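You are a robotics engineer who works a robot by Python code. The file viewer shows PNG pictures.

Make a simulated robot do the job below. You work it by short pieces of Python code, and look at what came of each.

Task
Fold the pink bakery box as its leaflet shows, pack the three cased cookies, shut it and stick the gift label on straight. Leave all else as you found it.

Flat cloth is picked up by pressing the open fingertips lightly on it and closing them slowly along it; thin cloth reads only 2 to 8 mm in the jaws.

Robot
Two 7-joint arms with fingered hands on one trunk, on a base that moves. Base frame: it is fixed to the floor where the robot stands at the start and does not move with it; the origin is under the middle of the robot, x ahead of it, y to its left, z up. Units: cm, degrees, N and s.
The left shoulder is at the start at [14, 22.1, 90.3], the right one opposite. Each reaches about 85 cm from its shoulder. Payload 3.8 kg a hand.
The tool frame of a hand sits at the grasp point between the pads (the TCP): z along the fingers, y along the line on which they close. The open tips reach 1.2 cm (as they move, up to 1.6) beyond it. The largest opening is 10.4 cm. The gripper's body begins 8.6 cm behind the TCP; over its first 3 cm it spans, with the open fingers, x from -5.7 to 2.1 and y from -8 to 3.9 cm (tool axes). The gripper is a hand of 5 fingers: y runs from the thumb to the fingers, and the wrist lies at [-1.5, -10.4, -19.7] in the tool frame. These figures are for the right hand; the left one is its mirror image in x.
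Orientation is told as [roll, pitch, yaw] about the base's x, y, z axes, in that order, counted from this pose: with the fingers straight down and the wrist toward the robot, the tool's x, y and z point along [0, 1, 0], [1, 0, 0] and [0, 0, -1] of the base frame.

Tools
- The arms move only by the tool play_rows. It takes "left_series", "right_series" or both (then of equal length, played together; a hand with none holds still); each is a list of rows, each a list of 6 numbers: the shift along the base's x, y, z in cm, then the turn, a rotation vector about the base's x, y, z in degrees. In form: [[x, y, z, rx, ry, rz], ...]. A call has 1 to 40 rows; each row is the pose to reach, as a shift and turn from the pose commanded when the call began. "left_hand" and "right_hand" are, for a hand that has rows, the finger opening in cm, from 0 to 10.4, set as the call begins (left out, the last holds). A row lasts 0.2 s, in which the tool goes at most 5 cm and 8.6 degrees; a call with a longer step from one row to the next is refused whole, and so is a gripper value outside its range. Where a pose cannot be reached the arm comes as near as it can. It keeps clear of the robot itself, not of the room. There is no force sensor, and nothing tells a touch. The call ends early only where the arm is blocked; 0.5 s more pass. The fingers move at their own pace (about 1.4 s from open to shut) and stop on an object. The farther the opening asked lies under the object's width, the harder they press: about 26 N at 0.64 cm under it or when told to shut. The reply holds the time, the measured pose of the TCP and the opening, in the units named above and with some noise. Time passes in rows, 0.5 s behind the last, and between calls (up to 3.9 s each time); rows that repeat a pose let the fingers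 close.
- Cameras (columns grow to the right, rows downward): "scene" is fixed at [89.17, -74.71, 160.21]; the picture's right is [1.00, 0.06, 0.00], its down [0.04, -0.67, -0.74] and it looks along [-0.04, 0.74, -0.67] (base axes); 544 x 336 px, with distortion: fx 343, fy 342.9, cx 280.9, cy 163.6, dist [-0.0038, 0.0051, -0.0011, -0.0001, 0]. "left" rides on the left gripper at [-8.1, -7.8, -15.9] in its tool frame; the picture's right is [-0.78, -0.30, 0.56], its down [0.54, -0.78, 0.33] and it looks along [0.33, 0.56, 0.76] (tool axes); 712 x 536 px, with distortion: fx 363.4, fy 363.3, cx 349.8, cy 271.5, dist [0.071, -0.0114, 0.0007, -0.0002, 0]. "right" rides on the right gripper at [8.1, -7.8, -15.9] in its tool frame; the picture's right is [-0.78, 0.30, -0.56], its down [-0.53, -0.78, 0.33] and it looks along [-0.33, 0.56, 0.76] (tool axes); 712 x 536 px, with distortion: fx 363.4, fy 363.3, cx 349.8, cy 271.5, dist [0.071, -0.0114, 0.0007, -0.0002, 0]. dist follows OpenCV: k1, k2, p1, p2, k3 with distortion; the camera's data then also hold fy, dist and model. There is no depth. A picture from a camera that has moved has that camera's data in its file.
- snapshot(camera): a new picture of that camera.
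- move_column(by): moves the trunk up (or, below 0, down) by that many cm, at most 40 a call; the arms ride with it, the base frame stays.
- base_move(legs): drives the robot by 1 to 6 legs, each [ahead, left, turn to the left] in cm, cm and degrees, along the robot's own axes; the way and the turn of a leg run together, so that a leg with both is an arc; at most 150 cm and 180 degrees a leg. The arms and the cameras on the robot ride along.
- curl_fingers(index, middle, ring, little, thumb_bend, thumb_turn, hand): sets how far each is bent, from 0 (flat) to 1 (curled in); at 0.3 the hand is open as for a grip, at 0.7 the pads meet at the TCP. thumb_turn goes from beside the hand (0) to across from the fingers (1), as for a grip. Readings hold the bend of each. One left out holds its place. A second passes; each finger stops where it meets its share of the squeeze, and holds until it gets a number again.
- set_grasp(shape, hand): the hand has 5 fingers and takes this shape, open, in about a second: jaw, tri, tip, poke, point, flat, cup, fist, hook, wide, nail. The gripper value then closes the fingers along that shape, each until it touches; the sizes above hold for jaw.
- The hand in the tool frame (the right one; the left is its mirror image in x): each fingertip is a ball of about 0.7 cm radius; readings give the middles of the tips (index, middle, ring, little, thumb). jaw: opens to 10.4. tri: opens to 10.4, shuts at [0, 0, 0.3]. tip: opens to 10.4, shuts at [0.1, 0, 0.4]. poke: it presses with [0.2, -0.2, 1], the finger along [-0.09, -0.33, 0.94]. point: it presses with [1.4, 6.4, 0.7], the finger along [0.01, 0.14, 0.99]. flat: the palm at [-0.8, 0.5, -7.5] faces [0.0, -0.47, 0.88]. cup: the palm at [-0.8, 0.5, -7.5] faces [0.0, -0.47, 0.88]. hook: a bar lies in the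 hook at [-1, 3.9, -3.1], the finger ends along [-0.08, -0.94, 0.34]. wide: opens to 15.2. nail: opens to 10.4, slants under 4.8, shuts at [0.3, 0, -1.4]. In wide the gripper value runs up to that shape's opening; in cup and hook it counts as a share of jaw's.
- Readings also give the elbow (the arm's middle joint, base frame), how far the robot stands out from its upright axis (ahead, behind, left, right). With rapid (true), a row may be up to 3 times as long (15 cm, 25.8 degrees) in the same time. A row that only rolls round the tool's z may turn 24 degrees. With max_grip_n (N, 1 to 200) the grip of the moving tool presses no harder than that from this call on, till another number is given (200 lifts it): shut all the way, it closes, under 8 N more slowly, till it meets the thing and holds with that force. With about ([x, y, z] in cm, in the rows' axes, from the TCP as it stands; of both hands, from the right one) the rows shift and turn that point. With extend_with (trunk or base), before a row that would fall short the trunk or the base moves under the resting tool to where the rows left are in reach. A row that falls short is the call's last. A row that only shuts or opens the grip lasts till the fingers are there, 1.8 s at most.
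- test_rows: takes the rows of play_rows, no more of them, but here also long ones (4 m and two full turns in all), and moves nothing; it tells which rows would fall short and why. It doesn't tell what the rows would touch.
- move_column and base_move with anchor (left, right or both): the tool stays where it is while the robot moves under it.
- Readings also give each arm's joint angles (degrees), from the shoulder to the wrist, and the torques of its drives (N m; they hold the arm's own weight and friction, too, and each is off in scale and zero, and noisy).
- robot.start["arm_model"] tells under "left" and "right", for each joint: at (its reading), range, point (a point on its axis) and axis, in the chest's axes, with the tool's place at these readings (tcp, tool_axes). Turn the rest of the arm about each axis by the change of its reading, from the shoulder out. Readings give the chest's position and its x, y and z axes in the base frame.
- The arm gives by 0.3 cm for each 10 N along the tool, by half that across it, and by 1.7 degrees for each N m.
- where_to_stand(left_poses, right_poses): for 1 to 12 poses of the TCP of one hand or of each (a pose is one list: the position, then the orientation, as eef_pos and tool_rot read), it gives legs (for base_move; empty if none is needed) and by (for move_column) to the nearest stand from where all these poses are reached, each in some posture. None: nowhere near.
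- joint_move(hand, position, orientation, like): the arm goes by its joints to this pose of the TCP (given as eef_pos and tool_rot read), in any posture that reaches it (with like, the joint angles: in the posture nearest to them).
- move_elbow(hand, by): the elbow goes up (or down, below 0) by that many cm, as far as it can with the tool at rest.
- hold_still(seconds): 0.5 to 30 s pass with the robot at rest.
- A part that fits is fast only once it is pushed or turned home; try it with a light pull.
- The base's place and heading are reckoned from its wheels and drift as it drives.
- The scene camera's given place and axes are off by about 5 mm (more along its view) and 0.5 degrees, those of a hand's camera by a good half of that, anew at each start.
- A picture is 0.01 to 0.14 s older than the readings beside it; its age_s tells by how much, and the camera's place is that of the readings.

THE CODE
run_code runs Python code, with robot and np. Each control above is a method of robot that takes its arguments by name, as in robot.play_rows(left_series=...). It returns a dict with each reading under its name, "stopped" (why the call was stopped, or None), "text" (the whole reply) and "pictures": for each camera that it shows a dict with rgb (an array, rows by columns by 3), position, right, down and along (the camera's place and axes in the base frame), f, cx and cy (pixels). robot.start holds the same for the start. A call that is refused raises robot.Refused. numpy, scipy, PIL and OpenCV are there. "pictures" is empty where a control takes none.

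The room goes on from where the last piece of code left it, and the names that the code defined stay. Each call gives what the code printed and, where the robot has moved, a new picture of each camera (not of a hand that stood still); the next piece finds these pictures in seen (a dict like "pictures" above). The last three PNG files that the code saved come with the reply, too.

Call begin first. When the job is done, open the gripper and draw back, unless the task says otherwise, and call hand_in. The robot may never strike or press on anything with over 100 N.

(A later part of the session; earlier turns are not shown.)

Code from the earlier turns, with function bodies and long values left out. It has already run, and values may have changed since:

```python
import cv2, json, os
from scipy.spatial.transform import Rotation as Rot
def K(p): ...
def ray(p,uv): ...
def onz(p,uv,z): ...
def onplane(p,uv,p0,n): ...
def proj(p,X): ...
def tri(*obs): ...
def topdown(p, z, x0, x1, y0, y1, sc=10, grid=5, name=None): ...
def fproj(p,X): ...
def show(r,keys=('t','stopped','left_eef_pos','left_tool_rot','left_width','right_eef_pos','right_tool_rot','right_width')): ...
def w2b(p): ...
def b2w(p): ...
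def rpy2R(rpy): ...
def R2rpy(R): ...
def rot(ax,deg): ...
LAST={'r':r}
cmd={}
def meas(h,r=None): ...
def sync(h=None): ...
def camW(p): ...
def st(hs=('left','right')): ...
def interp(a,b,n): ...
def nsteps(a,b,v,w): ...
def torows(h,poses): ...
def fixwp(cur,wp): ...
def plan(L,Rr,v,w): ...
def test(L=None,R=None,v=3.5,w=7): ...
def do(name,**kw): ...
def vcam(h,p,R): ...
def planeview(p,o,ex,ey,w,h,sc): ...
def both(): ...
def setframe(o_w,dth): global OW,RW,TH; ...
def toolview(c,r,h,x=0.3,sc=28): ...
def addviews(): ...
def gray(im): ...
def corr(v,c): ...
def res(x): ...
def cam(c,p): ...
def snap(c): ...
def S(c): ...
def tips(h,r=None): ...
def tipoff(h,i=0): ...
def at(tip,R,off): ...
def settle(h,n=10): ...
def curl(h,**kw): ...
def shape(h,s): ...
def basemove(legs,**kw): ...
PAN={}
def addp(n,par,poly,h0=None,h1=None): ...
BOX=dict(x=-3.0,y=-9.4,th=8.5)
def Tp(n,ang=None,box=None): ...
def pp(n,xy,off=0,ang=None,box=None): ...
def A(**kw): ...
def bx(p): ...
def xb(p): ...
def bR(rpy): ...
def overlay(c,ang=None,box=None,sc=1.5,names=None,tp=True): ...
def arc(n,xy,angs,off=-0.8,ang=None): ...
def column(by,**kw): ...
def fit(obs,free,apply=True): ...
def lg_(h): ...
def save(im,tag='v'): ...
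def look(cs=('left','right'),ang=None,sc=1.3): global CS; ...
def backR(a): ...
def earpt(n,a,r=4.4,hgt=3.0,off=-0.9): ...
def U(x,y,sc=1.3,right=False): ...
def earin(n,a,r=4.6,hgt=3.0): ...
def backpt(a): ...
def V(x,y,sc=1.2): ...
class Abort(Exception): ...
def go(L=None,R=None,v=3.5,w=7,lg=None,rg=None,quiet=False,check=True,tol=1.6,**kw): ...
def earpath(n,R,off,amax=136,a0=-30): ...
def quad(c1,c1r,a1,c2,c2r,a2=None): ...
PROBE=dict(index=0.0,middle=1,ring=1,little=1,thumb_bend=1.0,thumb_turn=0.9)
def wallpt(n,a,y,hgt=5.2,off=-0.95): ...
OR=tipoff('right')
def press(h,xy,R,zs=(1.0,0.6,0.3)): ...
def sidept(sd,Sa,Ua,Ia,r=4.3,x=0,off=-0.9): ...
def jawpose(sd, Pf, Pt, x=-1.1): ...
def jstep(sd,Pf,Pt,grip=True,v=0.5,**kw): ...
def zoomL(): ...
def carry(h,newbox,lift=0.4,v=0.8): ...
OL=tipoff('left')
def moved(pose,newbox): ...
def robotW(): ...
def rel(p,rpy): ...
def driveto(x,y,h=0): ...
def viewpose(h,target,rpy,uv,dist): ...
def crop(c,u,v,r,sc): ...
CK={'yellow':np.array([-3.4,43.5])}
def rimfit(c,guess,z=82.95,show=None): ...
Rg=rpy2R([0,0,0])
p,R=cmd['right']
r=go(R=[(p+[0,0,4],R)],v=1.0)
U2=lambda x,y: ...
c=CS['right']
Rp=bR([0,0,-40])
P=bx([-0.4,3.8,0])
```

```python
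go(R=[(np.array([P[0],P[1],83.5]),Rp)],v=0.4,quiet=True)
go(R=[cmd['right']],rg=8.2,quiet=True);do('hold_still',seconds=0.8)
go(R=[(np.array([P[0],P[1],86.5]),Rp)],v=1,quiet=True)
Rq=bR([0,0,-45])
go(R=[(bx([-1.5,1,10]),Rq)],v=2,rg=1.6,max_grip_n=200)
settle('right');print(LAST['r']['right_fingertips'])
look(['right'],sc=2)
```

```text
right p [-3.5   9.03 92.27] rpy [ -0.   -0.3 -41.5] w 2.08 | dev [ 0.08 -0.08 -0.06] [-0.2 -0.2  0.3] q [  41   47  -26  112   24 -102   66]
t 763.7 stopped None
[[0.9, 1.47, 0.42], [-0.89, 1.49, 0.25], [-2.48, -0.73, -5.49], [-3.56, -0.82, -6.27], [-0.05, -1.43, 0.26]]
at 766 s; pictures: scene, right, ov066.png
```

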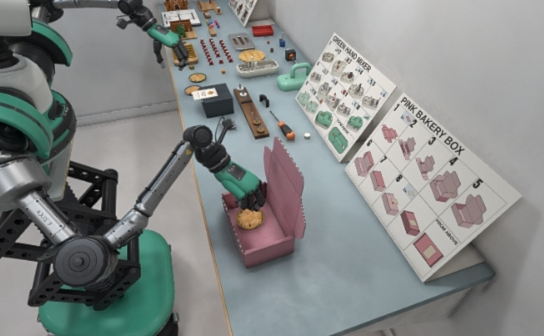

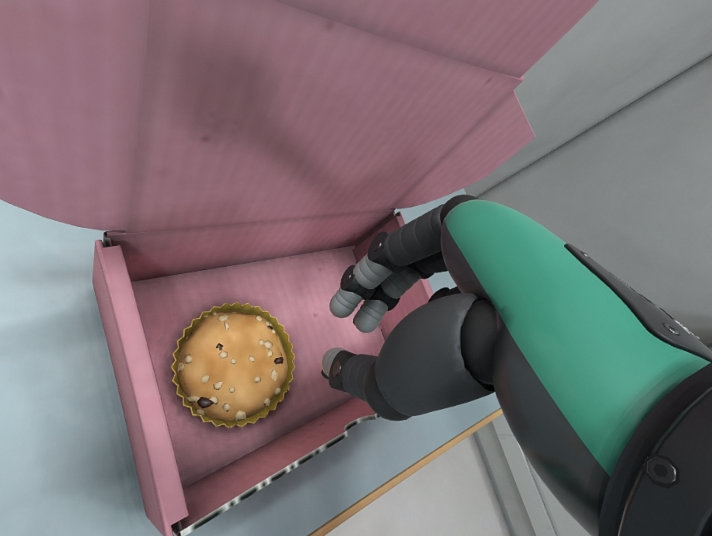

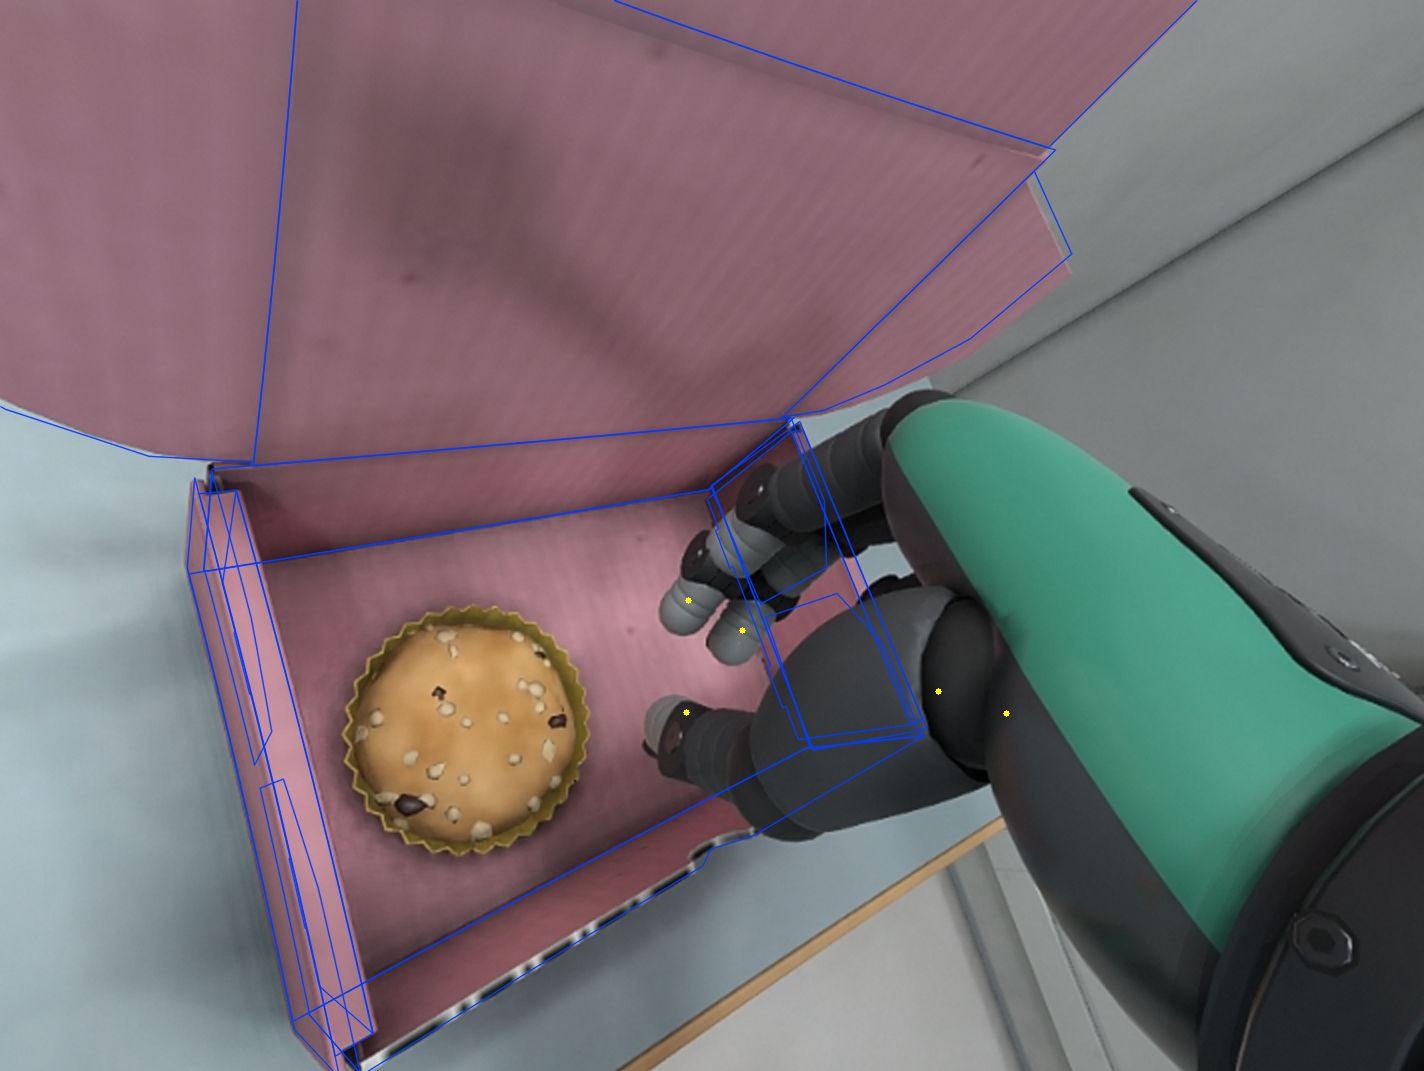

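```python
def spheres(h,w,shape='tri'):
    a=w/2+0.7;S_=[]
    def chain(pts):
        for (p,r),(q,s) in zip(pts[:-1],pts[1:]):
            for t in np.linspace(0,1,4): S_.append(list(np.array(p)*(1-t)+np.array(q)*t)+[r*(1-t)+s*t])
    def finger(x,xm,dz=0):
        M=np.array([3.3,-7.9+dz*0.3]);T=np.array([a,0.4+dz]);d=T-M;L=np.linalg.norm(d);n=np.array([d[1],-d[0]])/L
        chain([((x,T[0],T[1]),.7),((x,*(M+0.76*d+1.05*n)),.8),((x,*(M+0.47*d+1.5*n)),.9),((xm,M[0],M[1]),1.0)])
    if shape=='tri':
        finger(0.9,1.0);finger(-0.9,-0.9)
        chain([((-2.5,-0.7,-5.5),.7),((-2.6,0.5,-3.8),.8),((-2.7,3.0,-3.7),.9),((-2.7,3.3,-7.9),1)])
        chain([((-3.6,-0.8,-6.2),.7),((-3.9,0.4,-4.9),.8),((-4.2,2.5,-4.8),.85),((-4.5,3.0,-8.2),1)])
    else:
        finger(0.6,1.0);finger(-1.1,-0.9);finger(-2.8,-2.7,-0.4);finger(-4.3,-4.5,-1.7)
    chain([((0,-a,0.3),.85),((0,-0.8*a-1.7,-2.0),1.0),((0,-0.4*a-2.9,-5.3),1.4),((0,-3,-9.5),2.2)])
    for x in (0.6,-1.7,-4.1): chain([((x,2.4,-9),1.6),((x*0.8-0.3,-3.2,-12.5),2.0)])
    chain([((-1.5,-4,-14),3.3),((-1.5,-10.4,-19.7),4.2)])
    chain([((8.1,-7.8,-15.9),2.5),((8.1,-9.5,-18),2.5)])
    S_=np.array(S_)
    if h=='left': S_[:,0]*=-1
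    return S_
from matplotlib.path import Path as MP
```

```text
Traceback (most recent call last):
  File "code118", line 22, in <module>
    from matplotlib.path import Path as MP
ModuleNotFoundError: No module named 'matplotlib'
at 766 s; pictures: none, as the robot has not moved
```

```python
def polydist(P2,poly):
    n=len(poly);d=np.full(len(P2),1e9);ins=np.zeros(len(P2),bool)
    for i in range(n):
        a,b=poly[i],poly[(i+1)%n];e=b-a
        t=np.clip(((P2-a)@e)/(e@e),0,1);d=np.minimum(d,np.linalg.norm(P2-a-t[:,None]*e,axis=1))
        c=((a[1]>P2[:,1])!=(b[1]>P2[:,1]))&(P2[:,0]<(b[0]-a[0])*(P2[:,1]-a[1])/(b[1]-a[1]+1e-12)+a[0]);ins^=c
    return np.where(ins,0,d)
def clear(h,pose,w,shape='tri',panels=('F','B','L','T','Dl','Dr','Sl','Sr','Il','Ir'),ang=None,S_=None):
    S_=spheres(h,w,shape) if S_ is None else S_
    p,R=pose;X=p+S_[:,:3]@R.T;out={}
    for n in panels:
        Rn,t=Tp(n,ang);q=(X-t)@Rn
        d=np.hypot(polydist(q[:,:2],PAN[n]['poly']),q[:,2])-S_[:,3]-0.1
        i=d.argmin();out[n]=(round(float(d[i]),1),int(i))
    out['table']=(round(float((X[:,2]-S_[:,3]).min()-82.15),1),0)
    return out
def worst(o,k=3): return sorted(o.items(),key=lambda kv:kv[1][0])[:k]
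def pushpose(h,ck,psi,lean,gap=0,w=1.6):
    g=1 if h=='right' else -1
    R=bR([0,0,psi*g]);ang=np.radians((105+psi)*g+BOX['th']);d=np.array([np.cos(ang),np.sin(ang),0])
    R=Rot.from_rotvec(np.cross([0,0,1],d)*np.radians(lean)).as_matrix()@R
    mid=R@np.array([0.425*g,0.02,0.34])
    p=bx([ck[0],ck[1],0])-d*(4.15+gap)-mid;p[2]=82.35+0.85+0.1-mid[2]
    return p,R
for psi in (-45,-55,-65):
    for lean in (0,10,18):
        a=pushpose('right',(-0.4,3.8),psi,lean,0.6);b=pushpose('right',(2.55,5.75),psi,lean,0)
        print(psi,lean,worst(clear('right',a,1.6),2),worst(clear('right',b,1.6),3))
c=CS['right'];ctr,im=rimfit(c,bx([-0.4,3.8,0]),z=83.13);print(xb([*ctr,83]))
```

```text
-45 0 [('F', (-0.4, 55)), ('table', (0.3, 0))] [('table', (0.3, 0)), ('B', (2.0, 7)), ('L', (2.2, 9))]
-45 10 [('F', (0.1, 55)), ('table', (0.3, 0))] [('table', (0.3, 0)), ('B', (1.6, 7)), ('L', (1.7, 9))]
-45 18 [('table', (0.3, 0)), ('F', (0.4, 55))] [('table', (0.3, 0)), ('B', (1.3, 9)), ('L', (1.3, 10))]
-55 0 [('F', (-0.8, 41)), ('table', (0.3, 0))] [('table', (0.3, 0)), ('F', (2.1, 36)), ('Il', (2.8, 55))]
-55 10 [('F', (-0.3, 39)), ('table', (0.3, 0))] [('table', (0.3, 0)), ('Dl', (1.8, 76)), ('Il', (2.0, 57))]
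-55 18 [('F', (0.3, 51)), ('table', (0.3, 0))] [('table', (0.3, 0)), ('Dl', (1.0, 76)), ('Il', (1.3, 57))]
-65 0 [('F', (-0.9, 27)), ('table', (0.3, 0))] [('table', (0.3, 0)), ('F', (1.3, 38)), ('Il', (2.0, 55))]
-65 10 [('F', (-0.6, 42)), ('table', (0.3, 0))] [('Dl', (0.1, 76)), ('table', (0.3, 0)), ('Il', (1.3, 55))]
-65 18 [('F', (-0.0, 41)), ('table', (0.3, 0))] [('Dl', (-0.7, 76)), ('table', (0.3, 0)), ('Il', (0.7, 57))]
[-0.6   3.88  0.67]
at 766 s; pictures: none, as the robot has not moved
```

```python
a=pushpose('right',(-0.6,3.9),-50,19,0.55);m=pushpose('right',(-0.6,3.9),-50,19,0);b=pushpose('right',(2.5,5.7),-50,19,0)
print(worst(clear('right',a,1.6)),worst(clear('right',b,1.6)))
up=np.array([0,0,1.]);ax=-a[1][:,2]
go(R=[(a[0]+ax*7,a[1])],v=2,quiet=True)
go(R=[a],v=1,quiet=True)
go(R=[m,b],v=0.4)
save(snap('right')['rgb'])
go(R=[pushpose('right',(2.5,5.7),-50,19,0.6)],v=0.4,quiet=True)
go(R=[(bx([-1.5,1,10]),Rq)],v=2,quiet=True)
look(['right'],sc=2)
```

```text
[('F', (0.3, 55)), ('table', (0.3, 0)), ('Il', (3.6, 58))] [('table', (0.3, 0)), ('Il', (1.5, 57)), ('L', (1.6, 11))]
right p [-2.26 10.4  83.74] rpy [-18.3  -4.8 -46.1] w 1.61 | dev [ 0.02  0.06 -0.01] [ 0.1 -0.  -0.1] q [  54   40  -56   94   14 -107   74]
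t 771.3 stopped None
at 774 s; pictures: scene, v067.png, ov068.png
```

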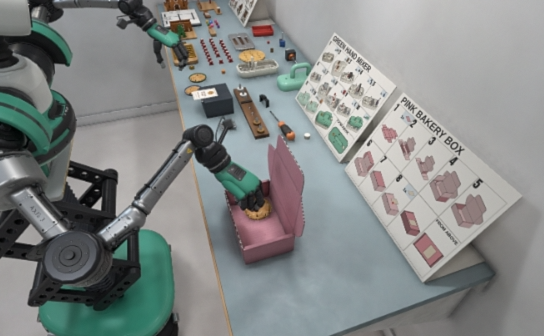

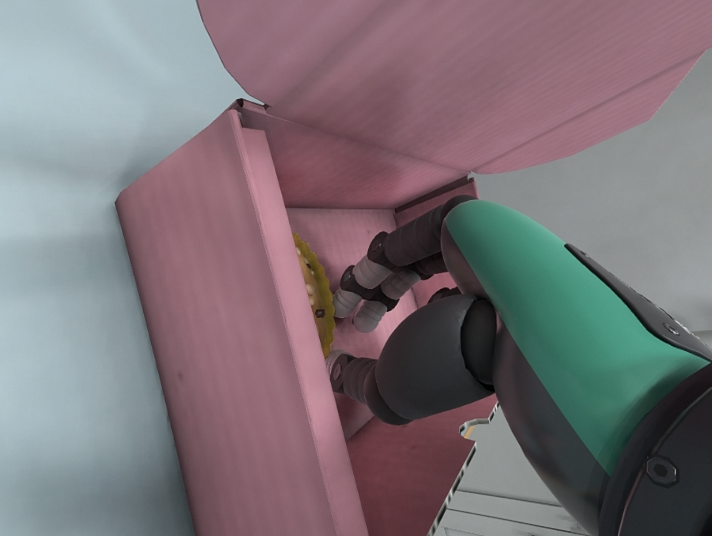

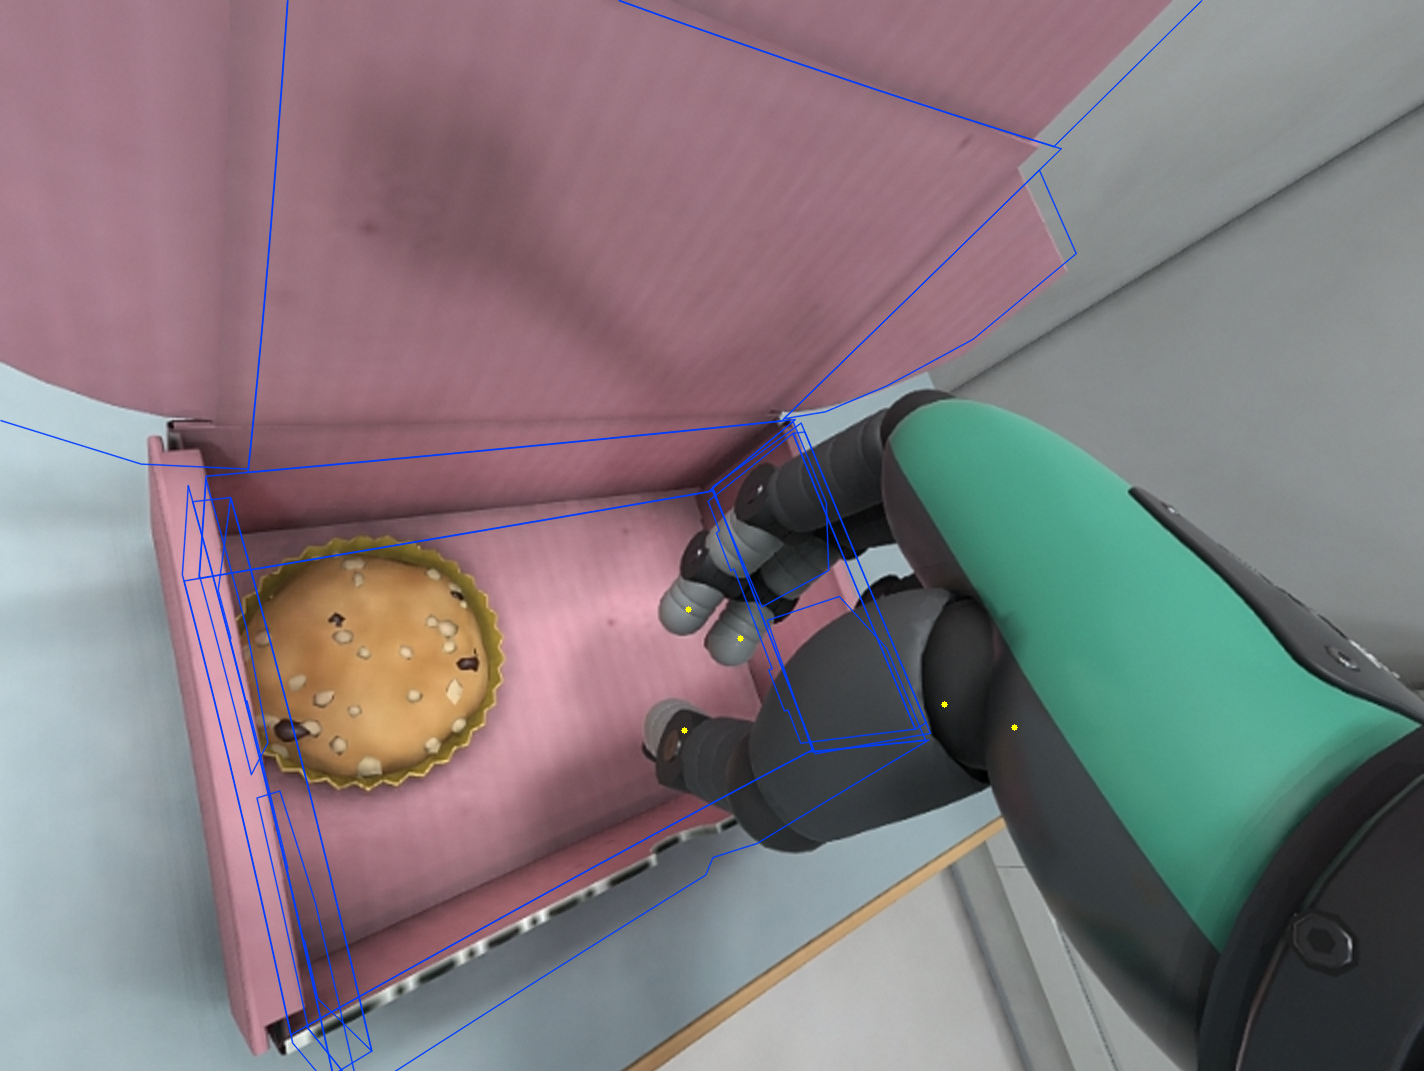

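```python
c=CS['right']
fit([(c,'Sl',(6.5,16.7),U2(152,437)),(c,'Sl',(-6.5,16.7),U2(255,1054)),(c,'F',(-12.85,9.9),U2(284,1052)),(c,'B',(12.85,9.9),U2(170,424)),(c,'B',(12.85,-9.9),U2(781,413)),(c,'F',(-12.85,-1),U2(735,820)),(c,'L',(25.25,-9.1),U2(1037,148))],['x','y','th','L'])
def boxview(c,z=0.85,sc=40,circ=()):
    im=planeview(c,bx([8,12,z]),bx([0,-1,0])-bx([0,0,0]),bx([-1,0,0])-bx([0,0,0]),24,16,sc).copy()
    f=lambda x,y:(int((12-y)*sc),int((8-x)*sc))
    cv2.rectangle(im,f(6.2,9.4),f(-6.2,-9.4),(0,0,255),1)
    for q in circ: cv2.circle(im,f(*q[:2]),int(3.95*sc),(255,0,0),1);cv2.circle(im,f(*q[:2]),int(3.62*sc),(0,255,0),1)
    return im
ctr,im=rimfit(c,bx([1.8,5.5,0]),z=83.18);q=xb([*ctr,83]);print(q)
save(np.hstack([boxview(c,0.85,circ=[q]),boxview(c,0.0)]))
save(overlay(c,None,sc=2))
```

```text
{'x': -1.2, 'y': 9.0, 'th': 0.7, 'L': -2.5} res [-0. -2.  4.  1. -1. -0. -2.  2.  1. -1. -8.  3.  7. -4.]
[1.5  5.44 0.67]
at 774 s; pictures: v069.png, v070.png
```

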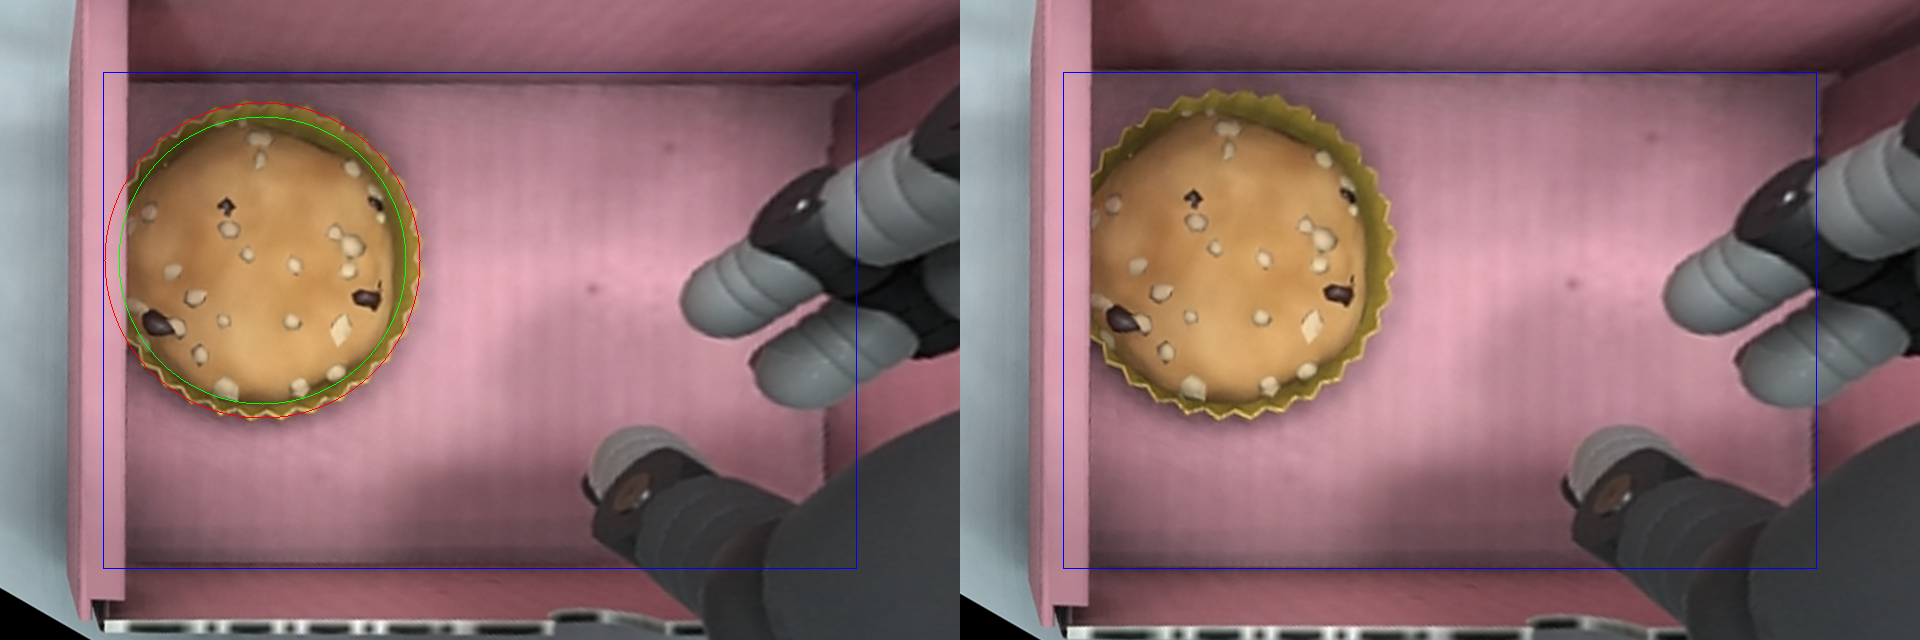

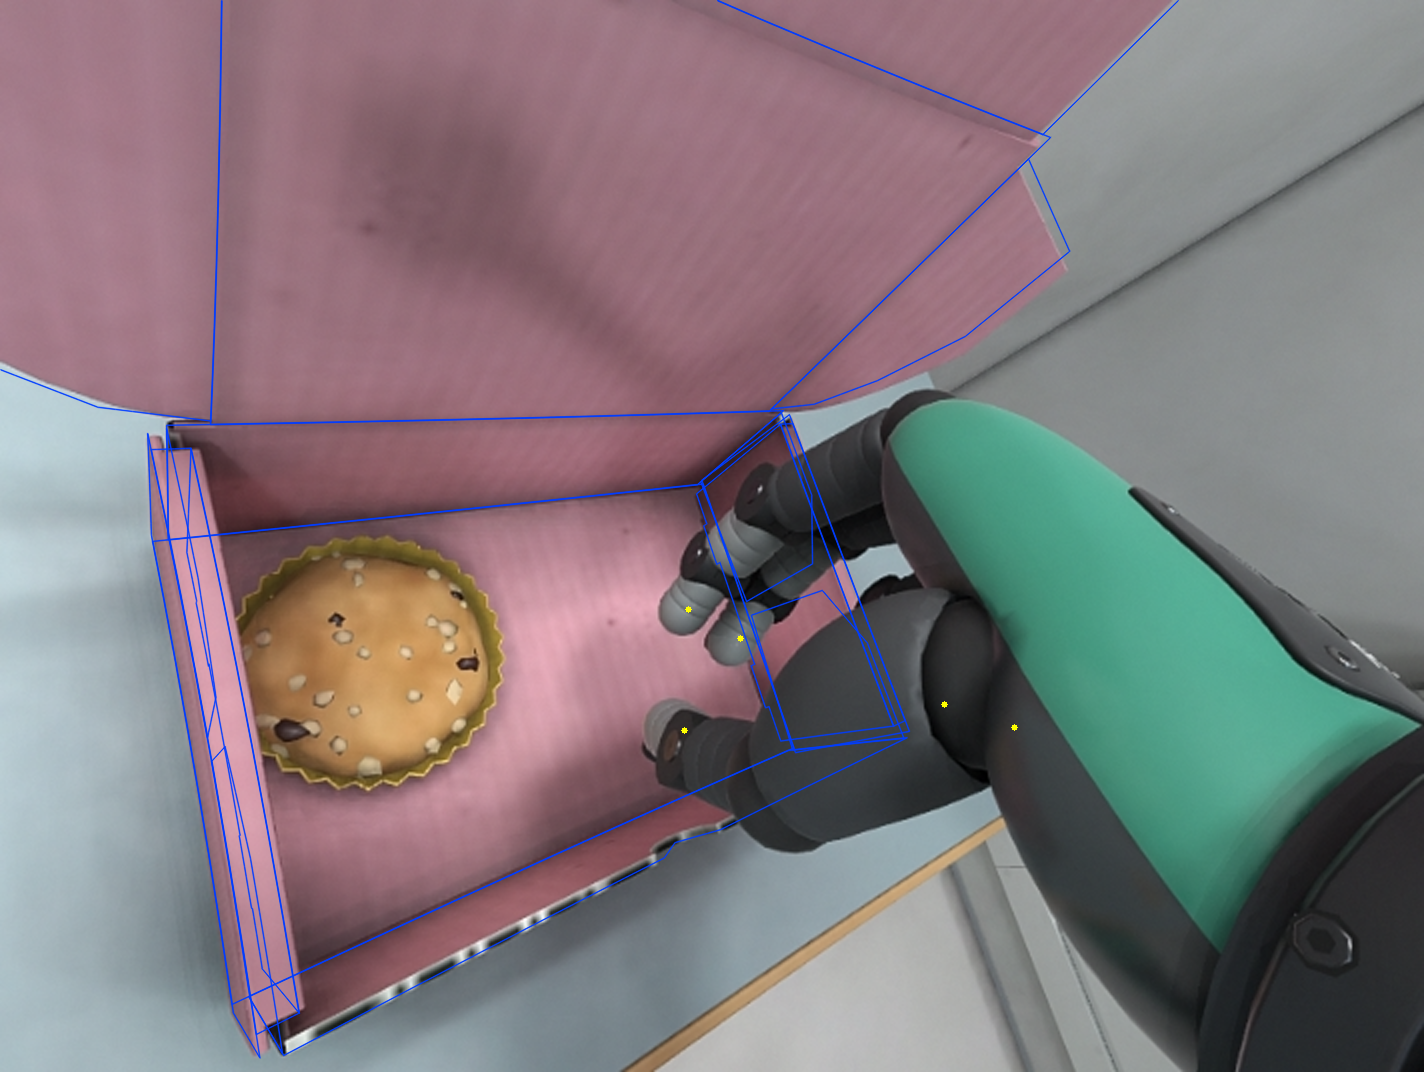

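```python
BOX['y']=8.9
print(PROBE,OR,OL)
go(R=[(bx([-6,2,15]),bR([0,15,-10]))],v=2,quiet=True)
curl('right',**PROBE)
print(tipoff('right'))
Rk=bR([0,35,-5])
offR=tipoff('right')
a=at(bx([-2.5,8.15,0.9]),Rk,offR);b=at(bx([-1.15,7.0,0.9]),Rk,offR)
print(xb(a[0]),[xb(a[0]+Rk@np.array(t)).round(1) for t in LAST['r']['right_fingertips']], xb(a[0]+Rk@np.array([-1.5,-10.4,-19.7])))
test(R=[(a[0]+[0,0,9],Rk),a,b])
```

```text
{'index': 0.0, 'middle': 1, 'ring': 1, 'little': 1, 'thumb_bend': 1.0, 'thumb_turn': 0.9} [ 1.1   9.68 -2.44] [-1.15  9.61 -2.5 ]
right [0.0, 1.0, 1.0, 1.0, 1.0, 0.89] [[1.27, 9.64, -2.5], [-0.96, -0.76, -5.68], [-2.5, -1.01, -6.18], [-3.58, -0.89, -6.71], [1.54, 3.67, -3.39]]
[ 1.27  9.64 -2.5 ]
[-11.91   7.7    4.38] [array([-2.5,  8.2,  0.9]), array([-9.4,  6.5,  9.5]), array([-9.4,  5. , 10. ]), array([-9.1,  3.9, 10.4]), array([-6.8,  8.8,  5.1])] [-9.27  5.96 26.48]
every row is in reach
right fingertips at the last pose, as now bent (base frame): [[76.8, -10.9, 83.2], [71.2, -15.0, 91.7], [71.7, -16.4, 92.3], [72.3, -17.4, 92.7], [72.6, -12.0, 87.4]]
at 780 s; pictures: scene, right
```

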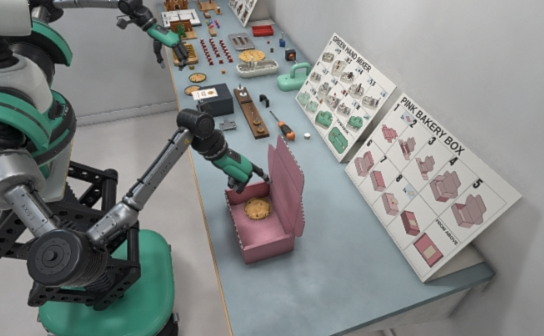

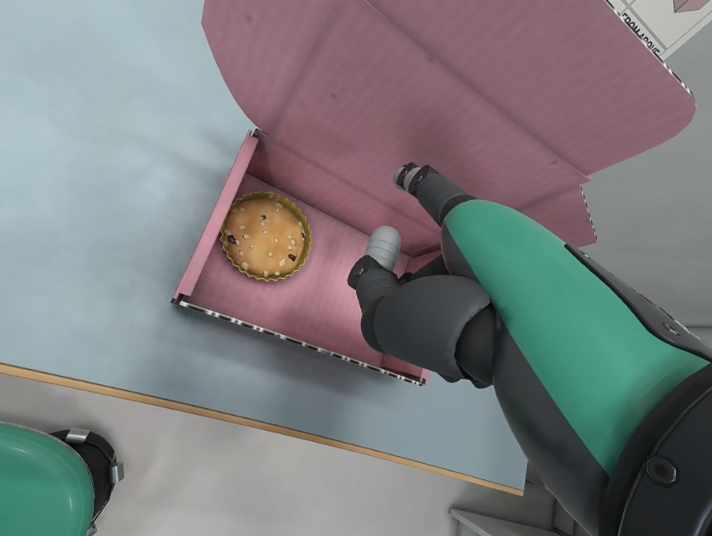

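```python
Rk=bR([0,42,70])
a=at(bx([-2.5,8.1,0.9]),Rk,offR);b=at(bx([-1.1,7.0,0.9]),Rk,offR)
print(xb(a[0]),[xb(a[0]+Rk@np.array(t)).round(1) for t in LAST['r']['right_fingertips']], xb(a[0]+Rk@np.array([-1.5,-10.4,-19.7])))
for t in [(0,0,-2),(1.5,1.5,-2),(0,-4,-5),(-4.2,2.5,-4.8),(-5.8,3,-8),(-5.8,-5,-12)]: print(t,xb(a[0]+Rk@np.array(t)).round(1))
test(R=[(a[0]+[-3,0,11],Rk),(a[0]+[0,0,8],Rk),a,b])
```

```text
[-4.33 -0.64  5.49] [array([-2.5,  8.1,  0.9]), array([-2.3,  2.1, 10.2]), array([-0.8,  1.7, 10.8]), array([ 0.3,  1.7, 11.1]), array([-4.1,  4.6,  5.6])] [-1.05  3.97 27.09]
(0, 0, -2) [-3.9  0.6  7. ]
(1.5, 1.5, -2) [-4.9  2.2  6. ]
(0, -4, -5) [-4.2 -0.3 11.9]
(-4.2, 2.5, -4.8) [1.4 2.7 7.4]
(-5.8, 3, -8) [3.7 4.5 9.4]
(-5.8, -5, -12) [ 2.6  1.4 17.8]
every row is in reach
right fingertips at the last pose, as now bent (base frame): [[77.0, -10.9, 83.2], [79.4, -16.3, 92.5], [80.9, -16.1, 93.1], [82.0, -15.7, 93.4], [76.8, -14.7, 87.9]]
at 780 s; pictures: scene
```

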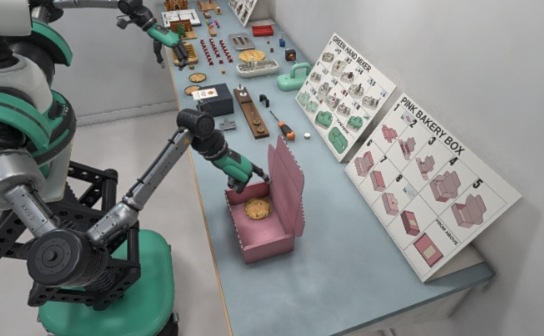

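```python
go(R=[(a[0]+[-3,0,12],Rk),(a[0]+[0,0,7.5],Rk)],v=2.5,quiet=True)
c=snap('right');save(overlay(c,None,sc=1.3));print(xb(tips('right')[0]))
go(R=[a],v=1,quiet=True);print(xb(tips('right')[0]))
c=snap('right');save(overlay(c,None,sc=1.3))
go(R=[b],v=0.3,quiet=True);print(xb(tips('right')[0]))
go(R=[(b[0]+[-0.3,0.2,0.3],Rk),(b[0]+[-0.3,0,8],Rk)],v=1,quiet=True)
look(['right'],sc=2)
```

```text
[-2.5   8.13  8.3 ]
[-2.37  8.34  0.87]
[-1.1   7.08  0.7 ]
at 790 s; pictures: scene, right, v071.png, v072.png, ov073.png
```

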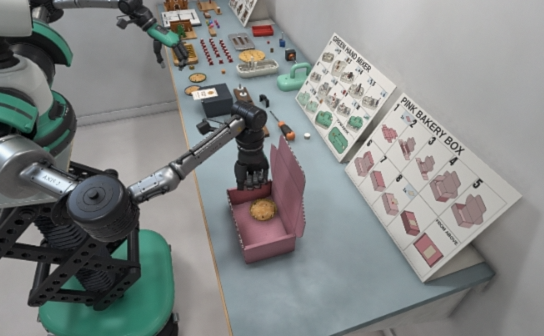

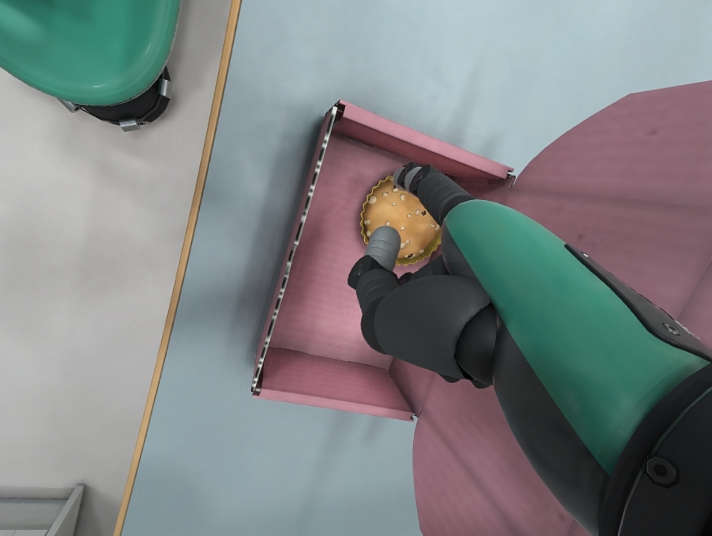

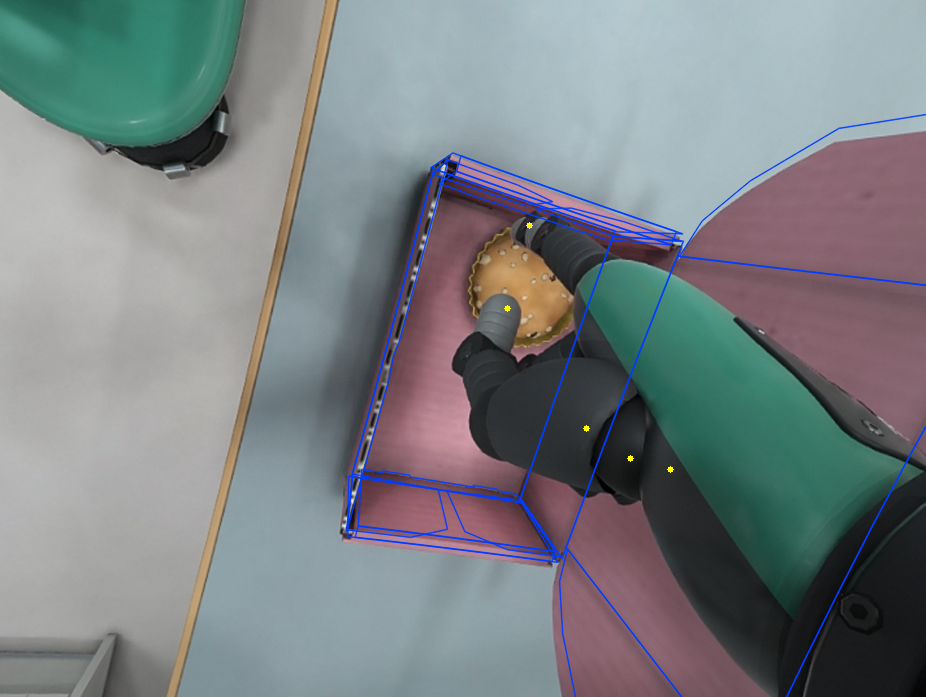

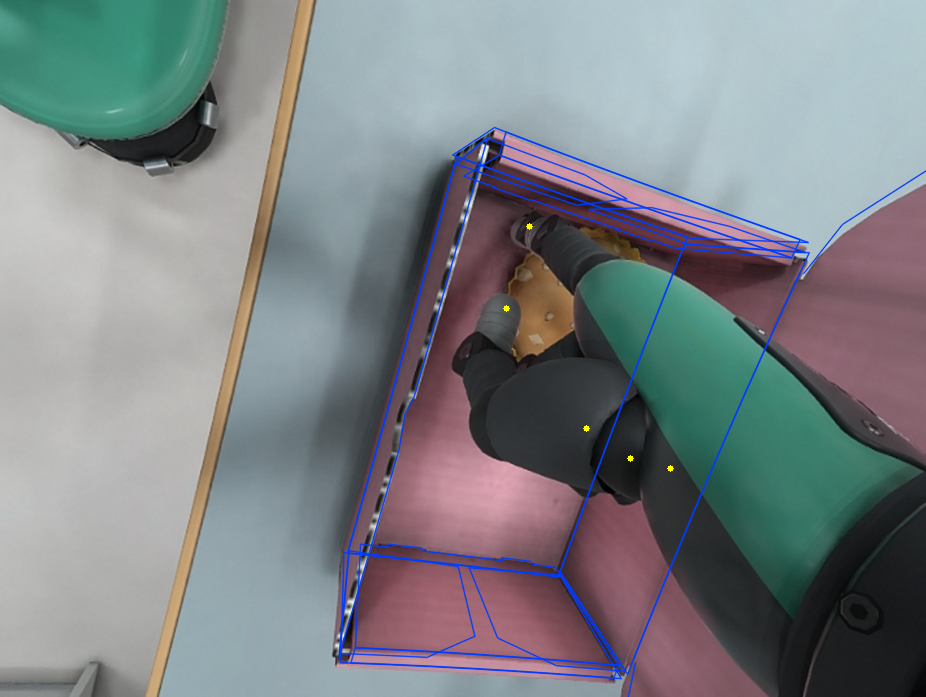

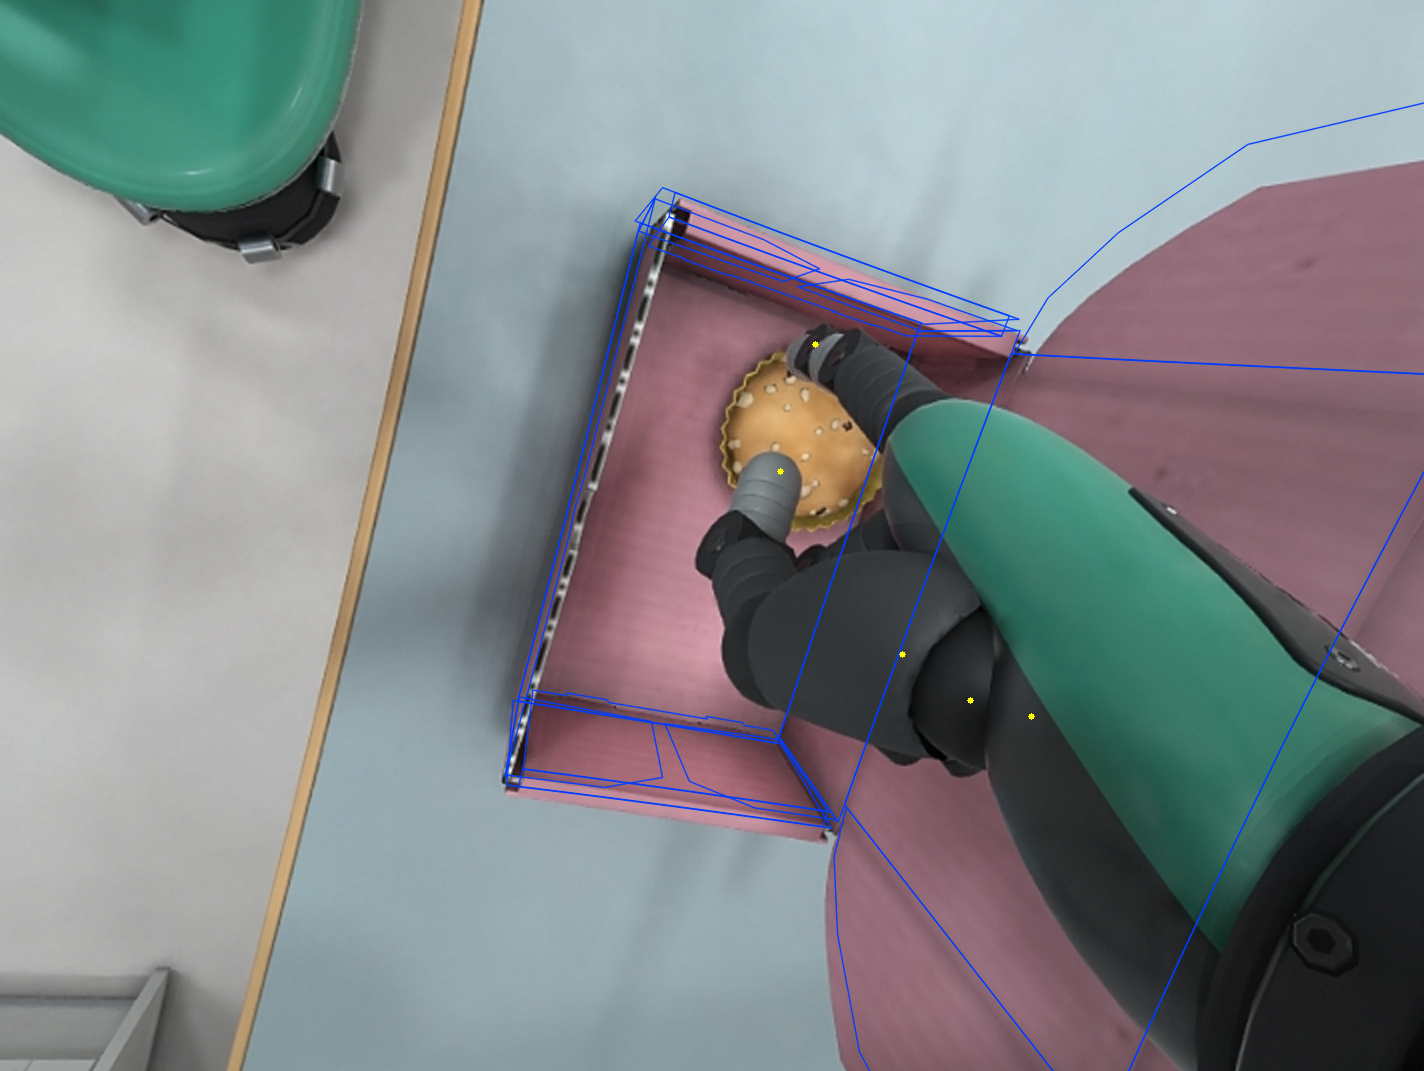

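```python
c=CS['right']
fit([(c,'Sl',(6.5,16.7),U2(1026,340)),(c,'Sl',(-6.5,16.7),U2(677,200)),(c,'Sr',(-6.5,-16.7),U2(505,793)),(c,'Sr',(6.5,-16.7),U2(828,842))],['x','y','th'])
go(R=[(b[0]+[-7,3,13],Rk)],v=2.5,quiet=True)
go(R=[(np.array([-10,14,99.]),rpy2R([0,0,-20]))],v=2.5,quiet=True)
shape('right','tri')
c=snap('right');ctr,im=rimfit(c,bx([2,4.5,0]),z=83.18);q=xb([*ctr,83]);print(q)
save(np.hstack([boxview(c,0.85,circ=[q]),boxview(c,0.0)]))
save(overlay(c,None,sc=2))
```

```text
{'x': -0.9, 'y': 8.5, 'th': -0.8} res [-1.  1. -0.  2.  0. -2. -0. -2.]
right [0.31, 0.3, 0.95, 0.96, 0.34, 0.97] [[0.9, 5.82, 0.3], [-0.84, 5.92, 0.4], [-2.49, -0.64, -5.5], [-3.65, -0.79, -6.15], [0.13, -6.04, 0.17]]
[2.49 5.17 0.67]
at 797 s; pictures: scene, right, v074.png, v075.png
```

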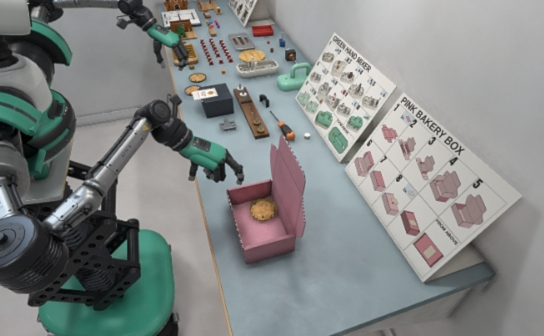

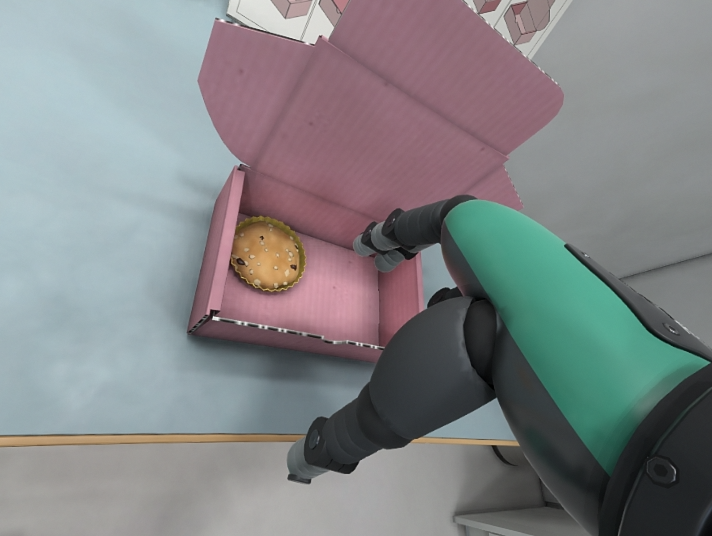

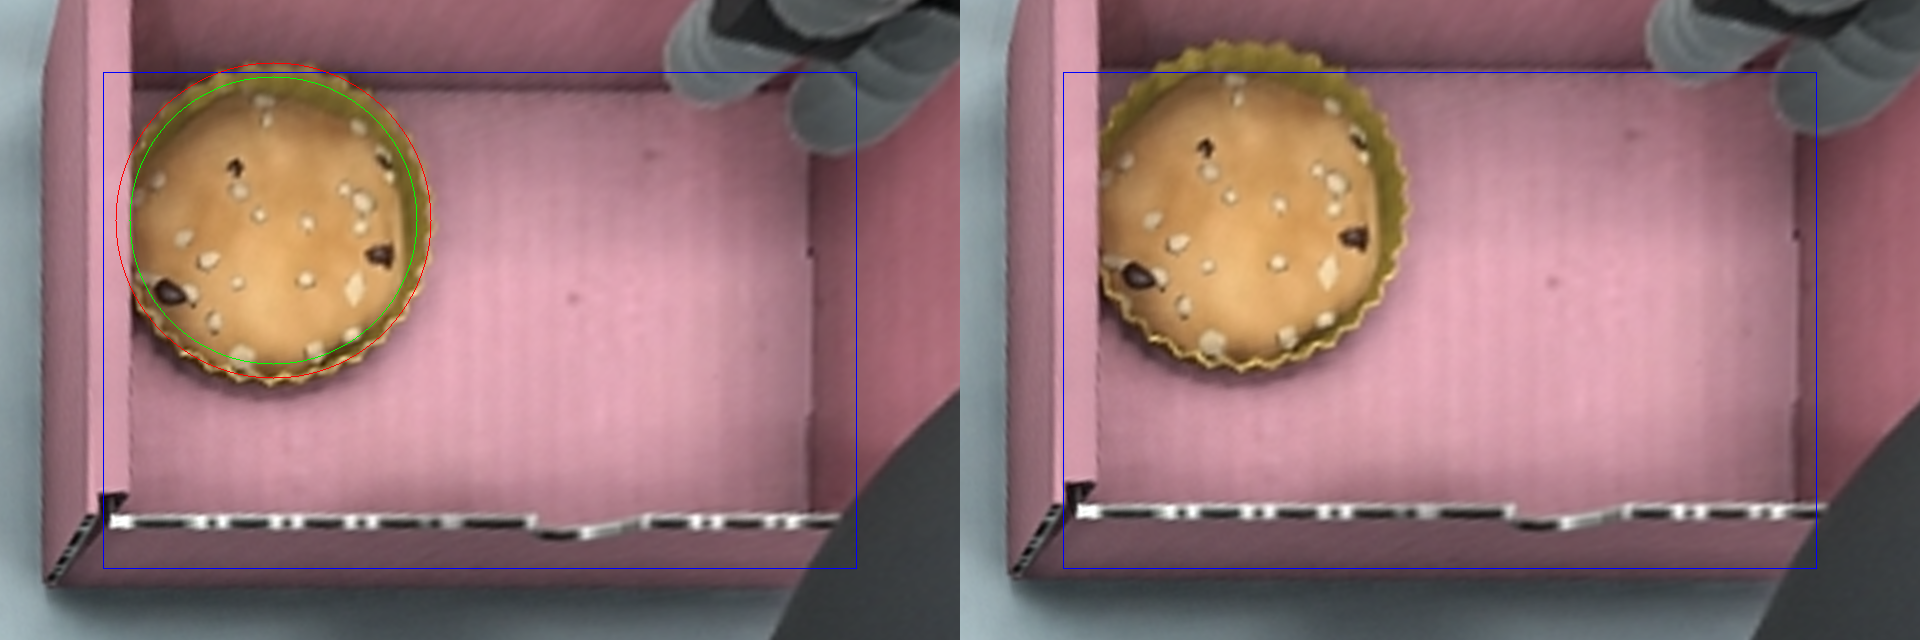

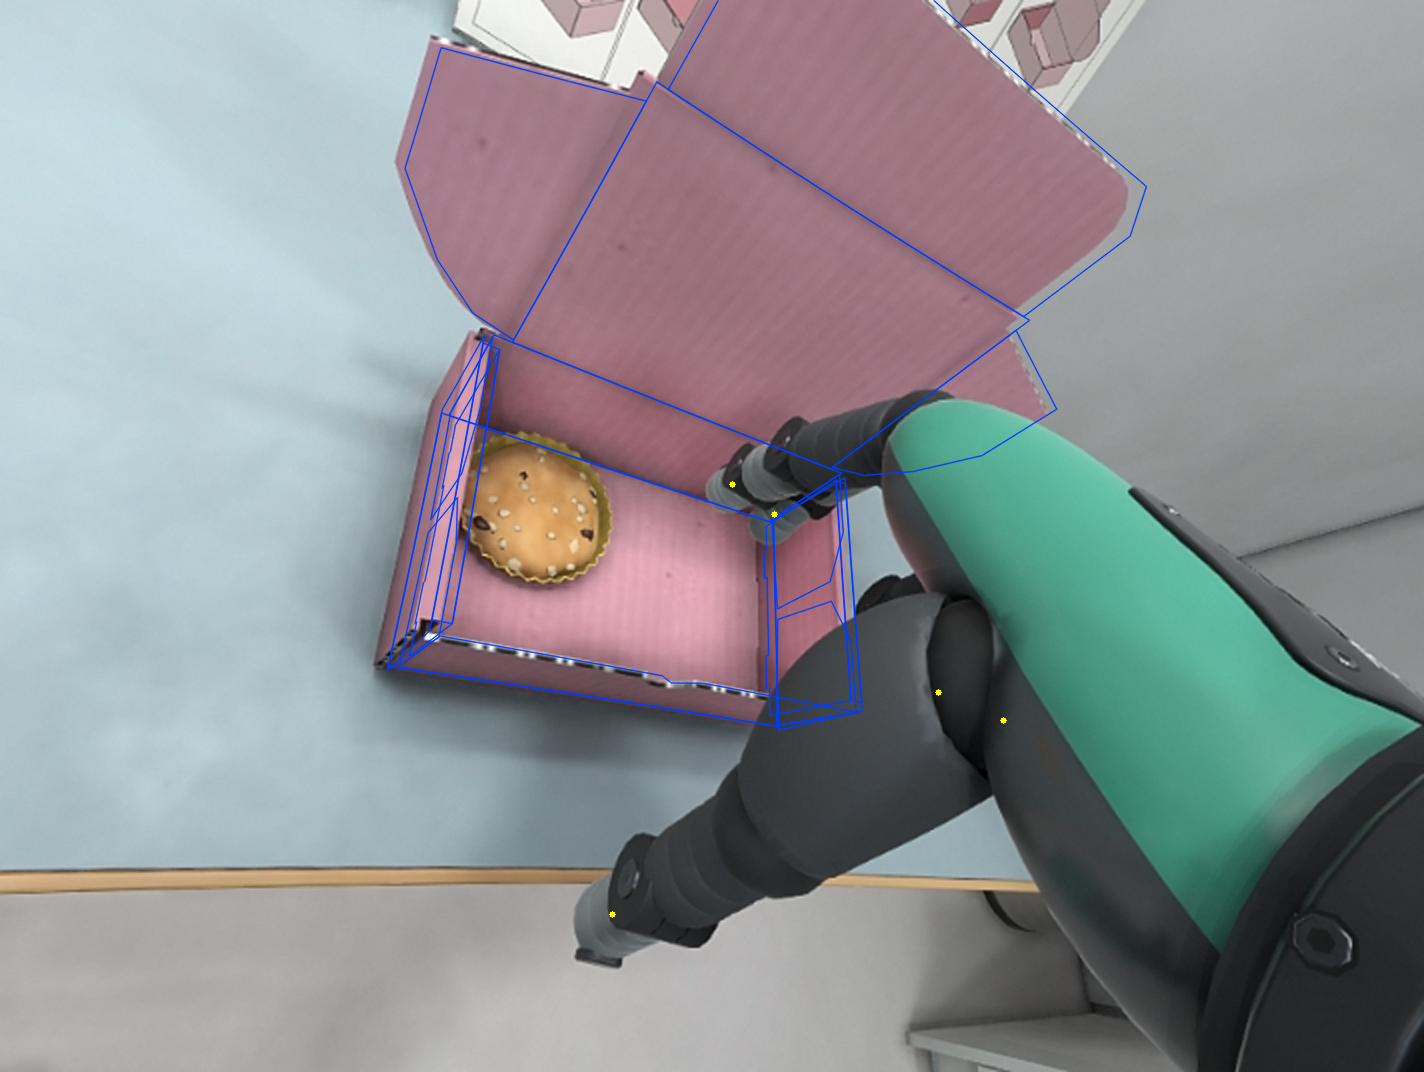

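```python
BOX['y']=8.9
CKB=[np.array([2.45,4.75])]
go(R=[rel([42,-18,99],[0,0,10])],L=[rel([42,20,101],[0,0,-15])],quiet=True)
shape('left','tri')
driveto(-56,92,0)
go(R=[(np.array([-12,80,97.]),rpy2R([0,0,5]))],L=[(np.array([-9,106,97.]),rpy2R([0,0,-5]))],quiet=True)
cl=snap('left');cr=snap('right');ims=[]
for k in ('blue','green'):
    for c in (cl,cr):
        ctr,im=rimfit(c,CK[k]);print(k,ctr);ims.append(im[::2,::2])
save(np.hstack(ims))
```

```text
left [0.31, 0.3, 0.95, 0.96, 0.3, 0.97] [[-0.94, 5.72, 0.31], [0.91, 5.9, 0.43], [2.45, -0.72, -5.45], [3.57, -0.75, -6.17], [0.07, -6.07, 0.1]]
[-0.52, 39.63, 21.4] [-55.87  91.31   0.  ] [49.8, 39.0, 56.8, 56.1]
(array([-55.87,  91.31]), -0.10000000000000142)
blue [-7.27 86.03]
blue [-7.17 86.1 ]
green [-3.8  96.67]
green [-3.8  96.67]
at 810 s; pictures: scene, right, left, v076.png
```

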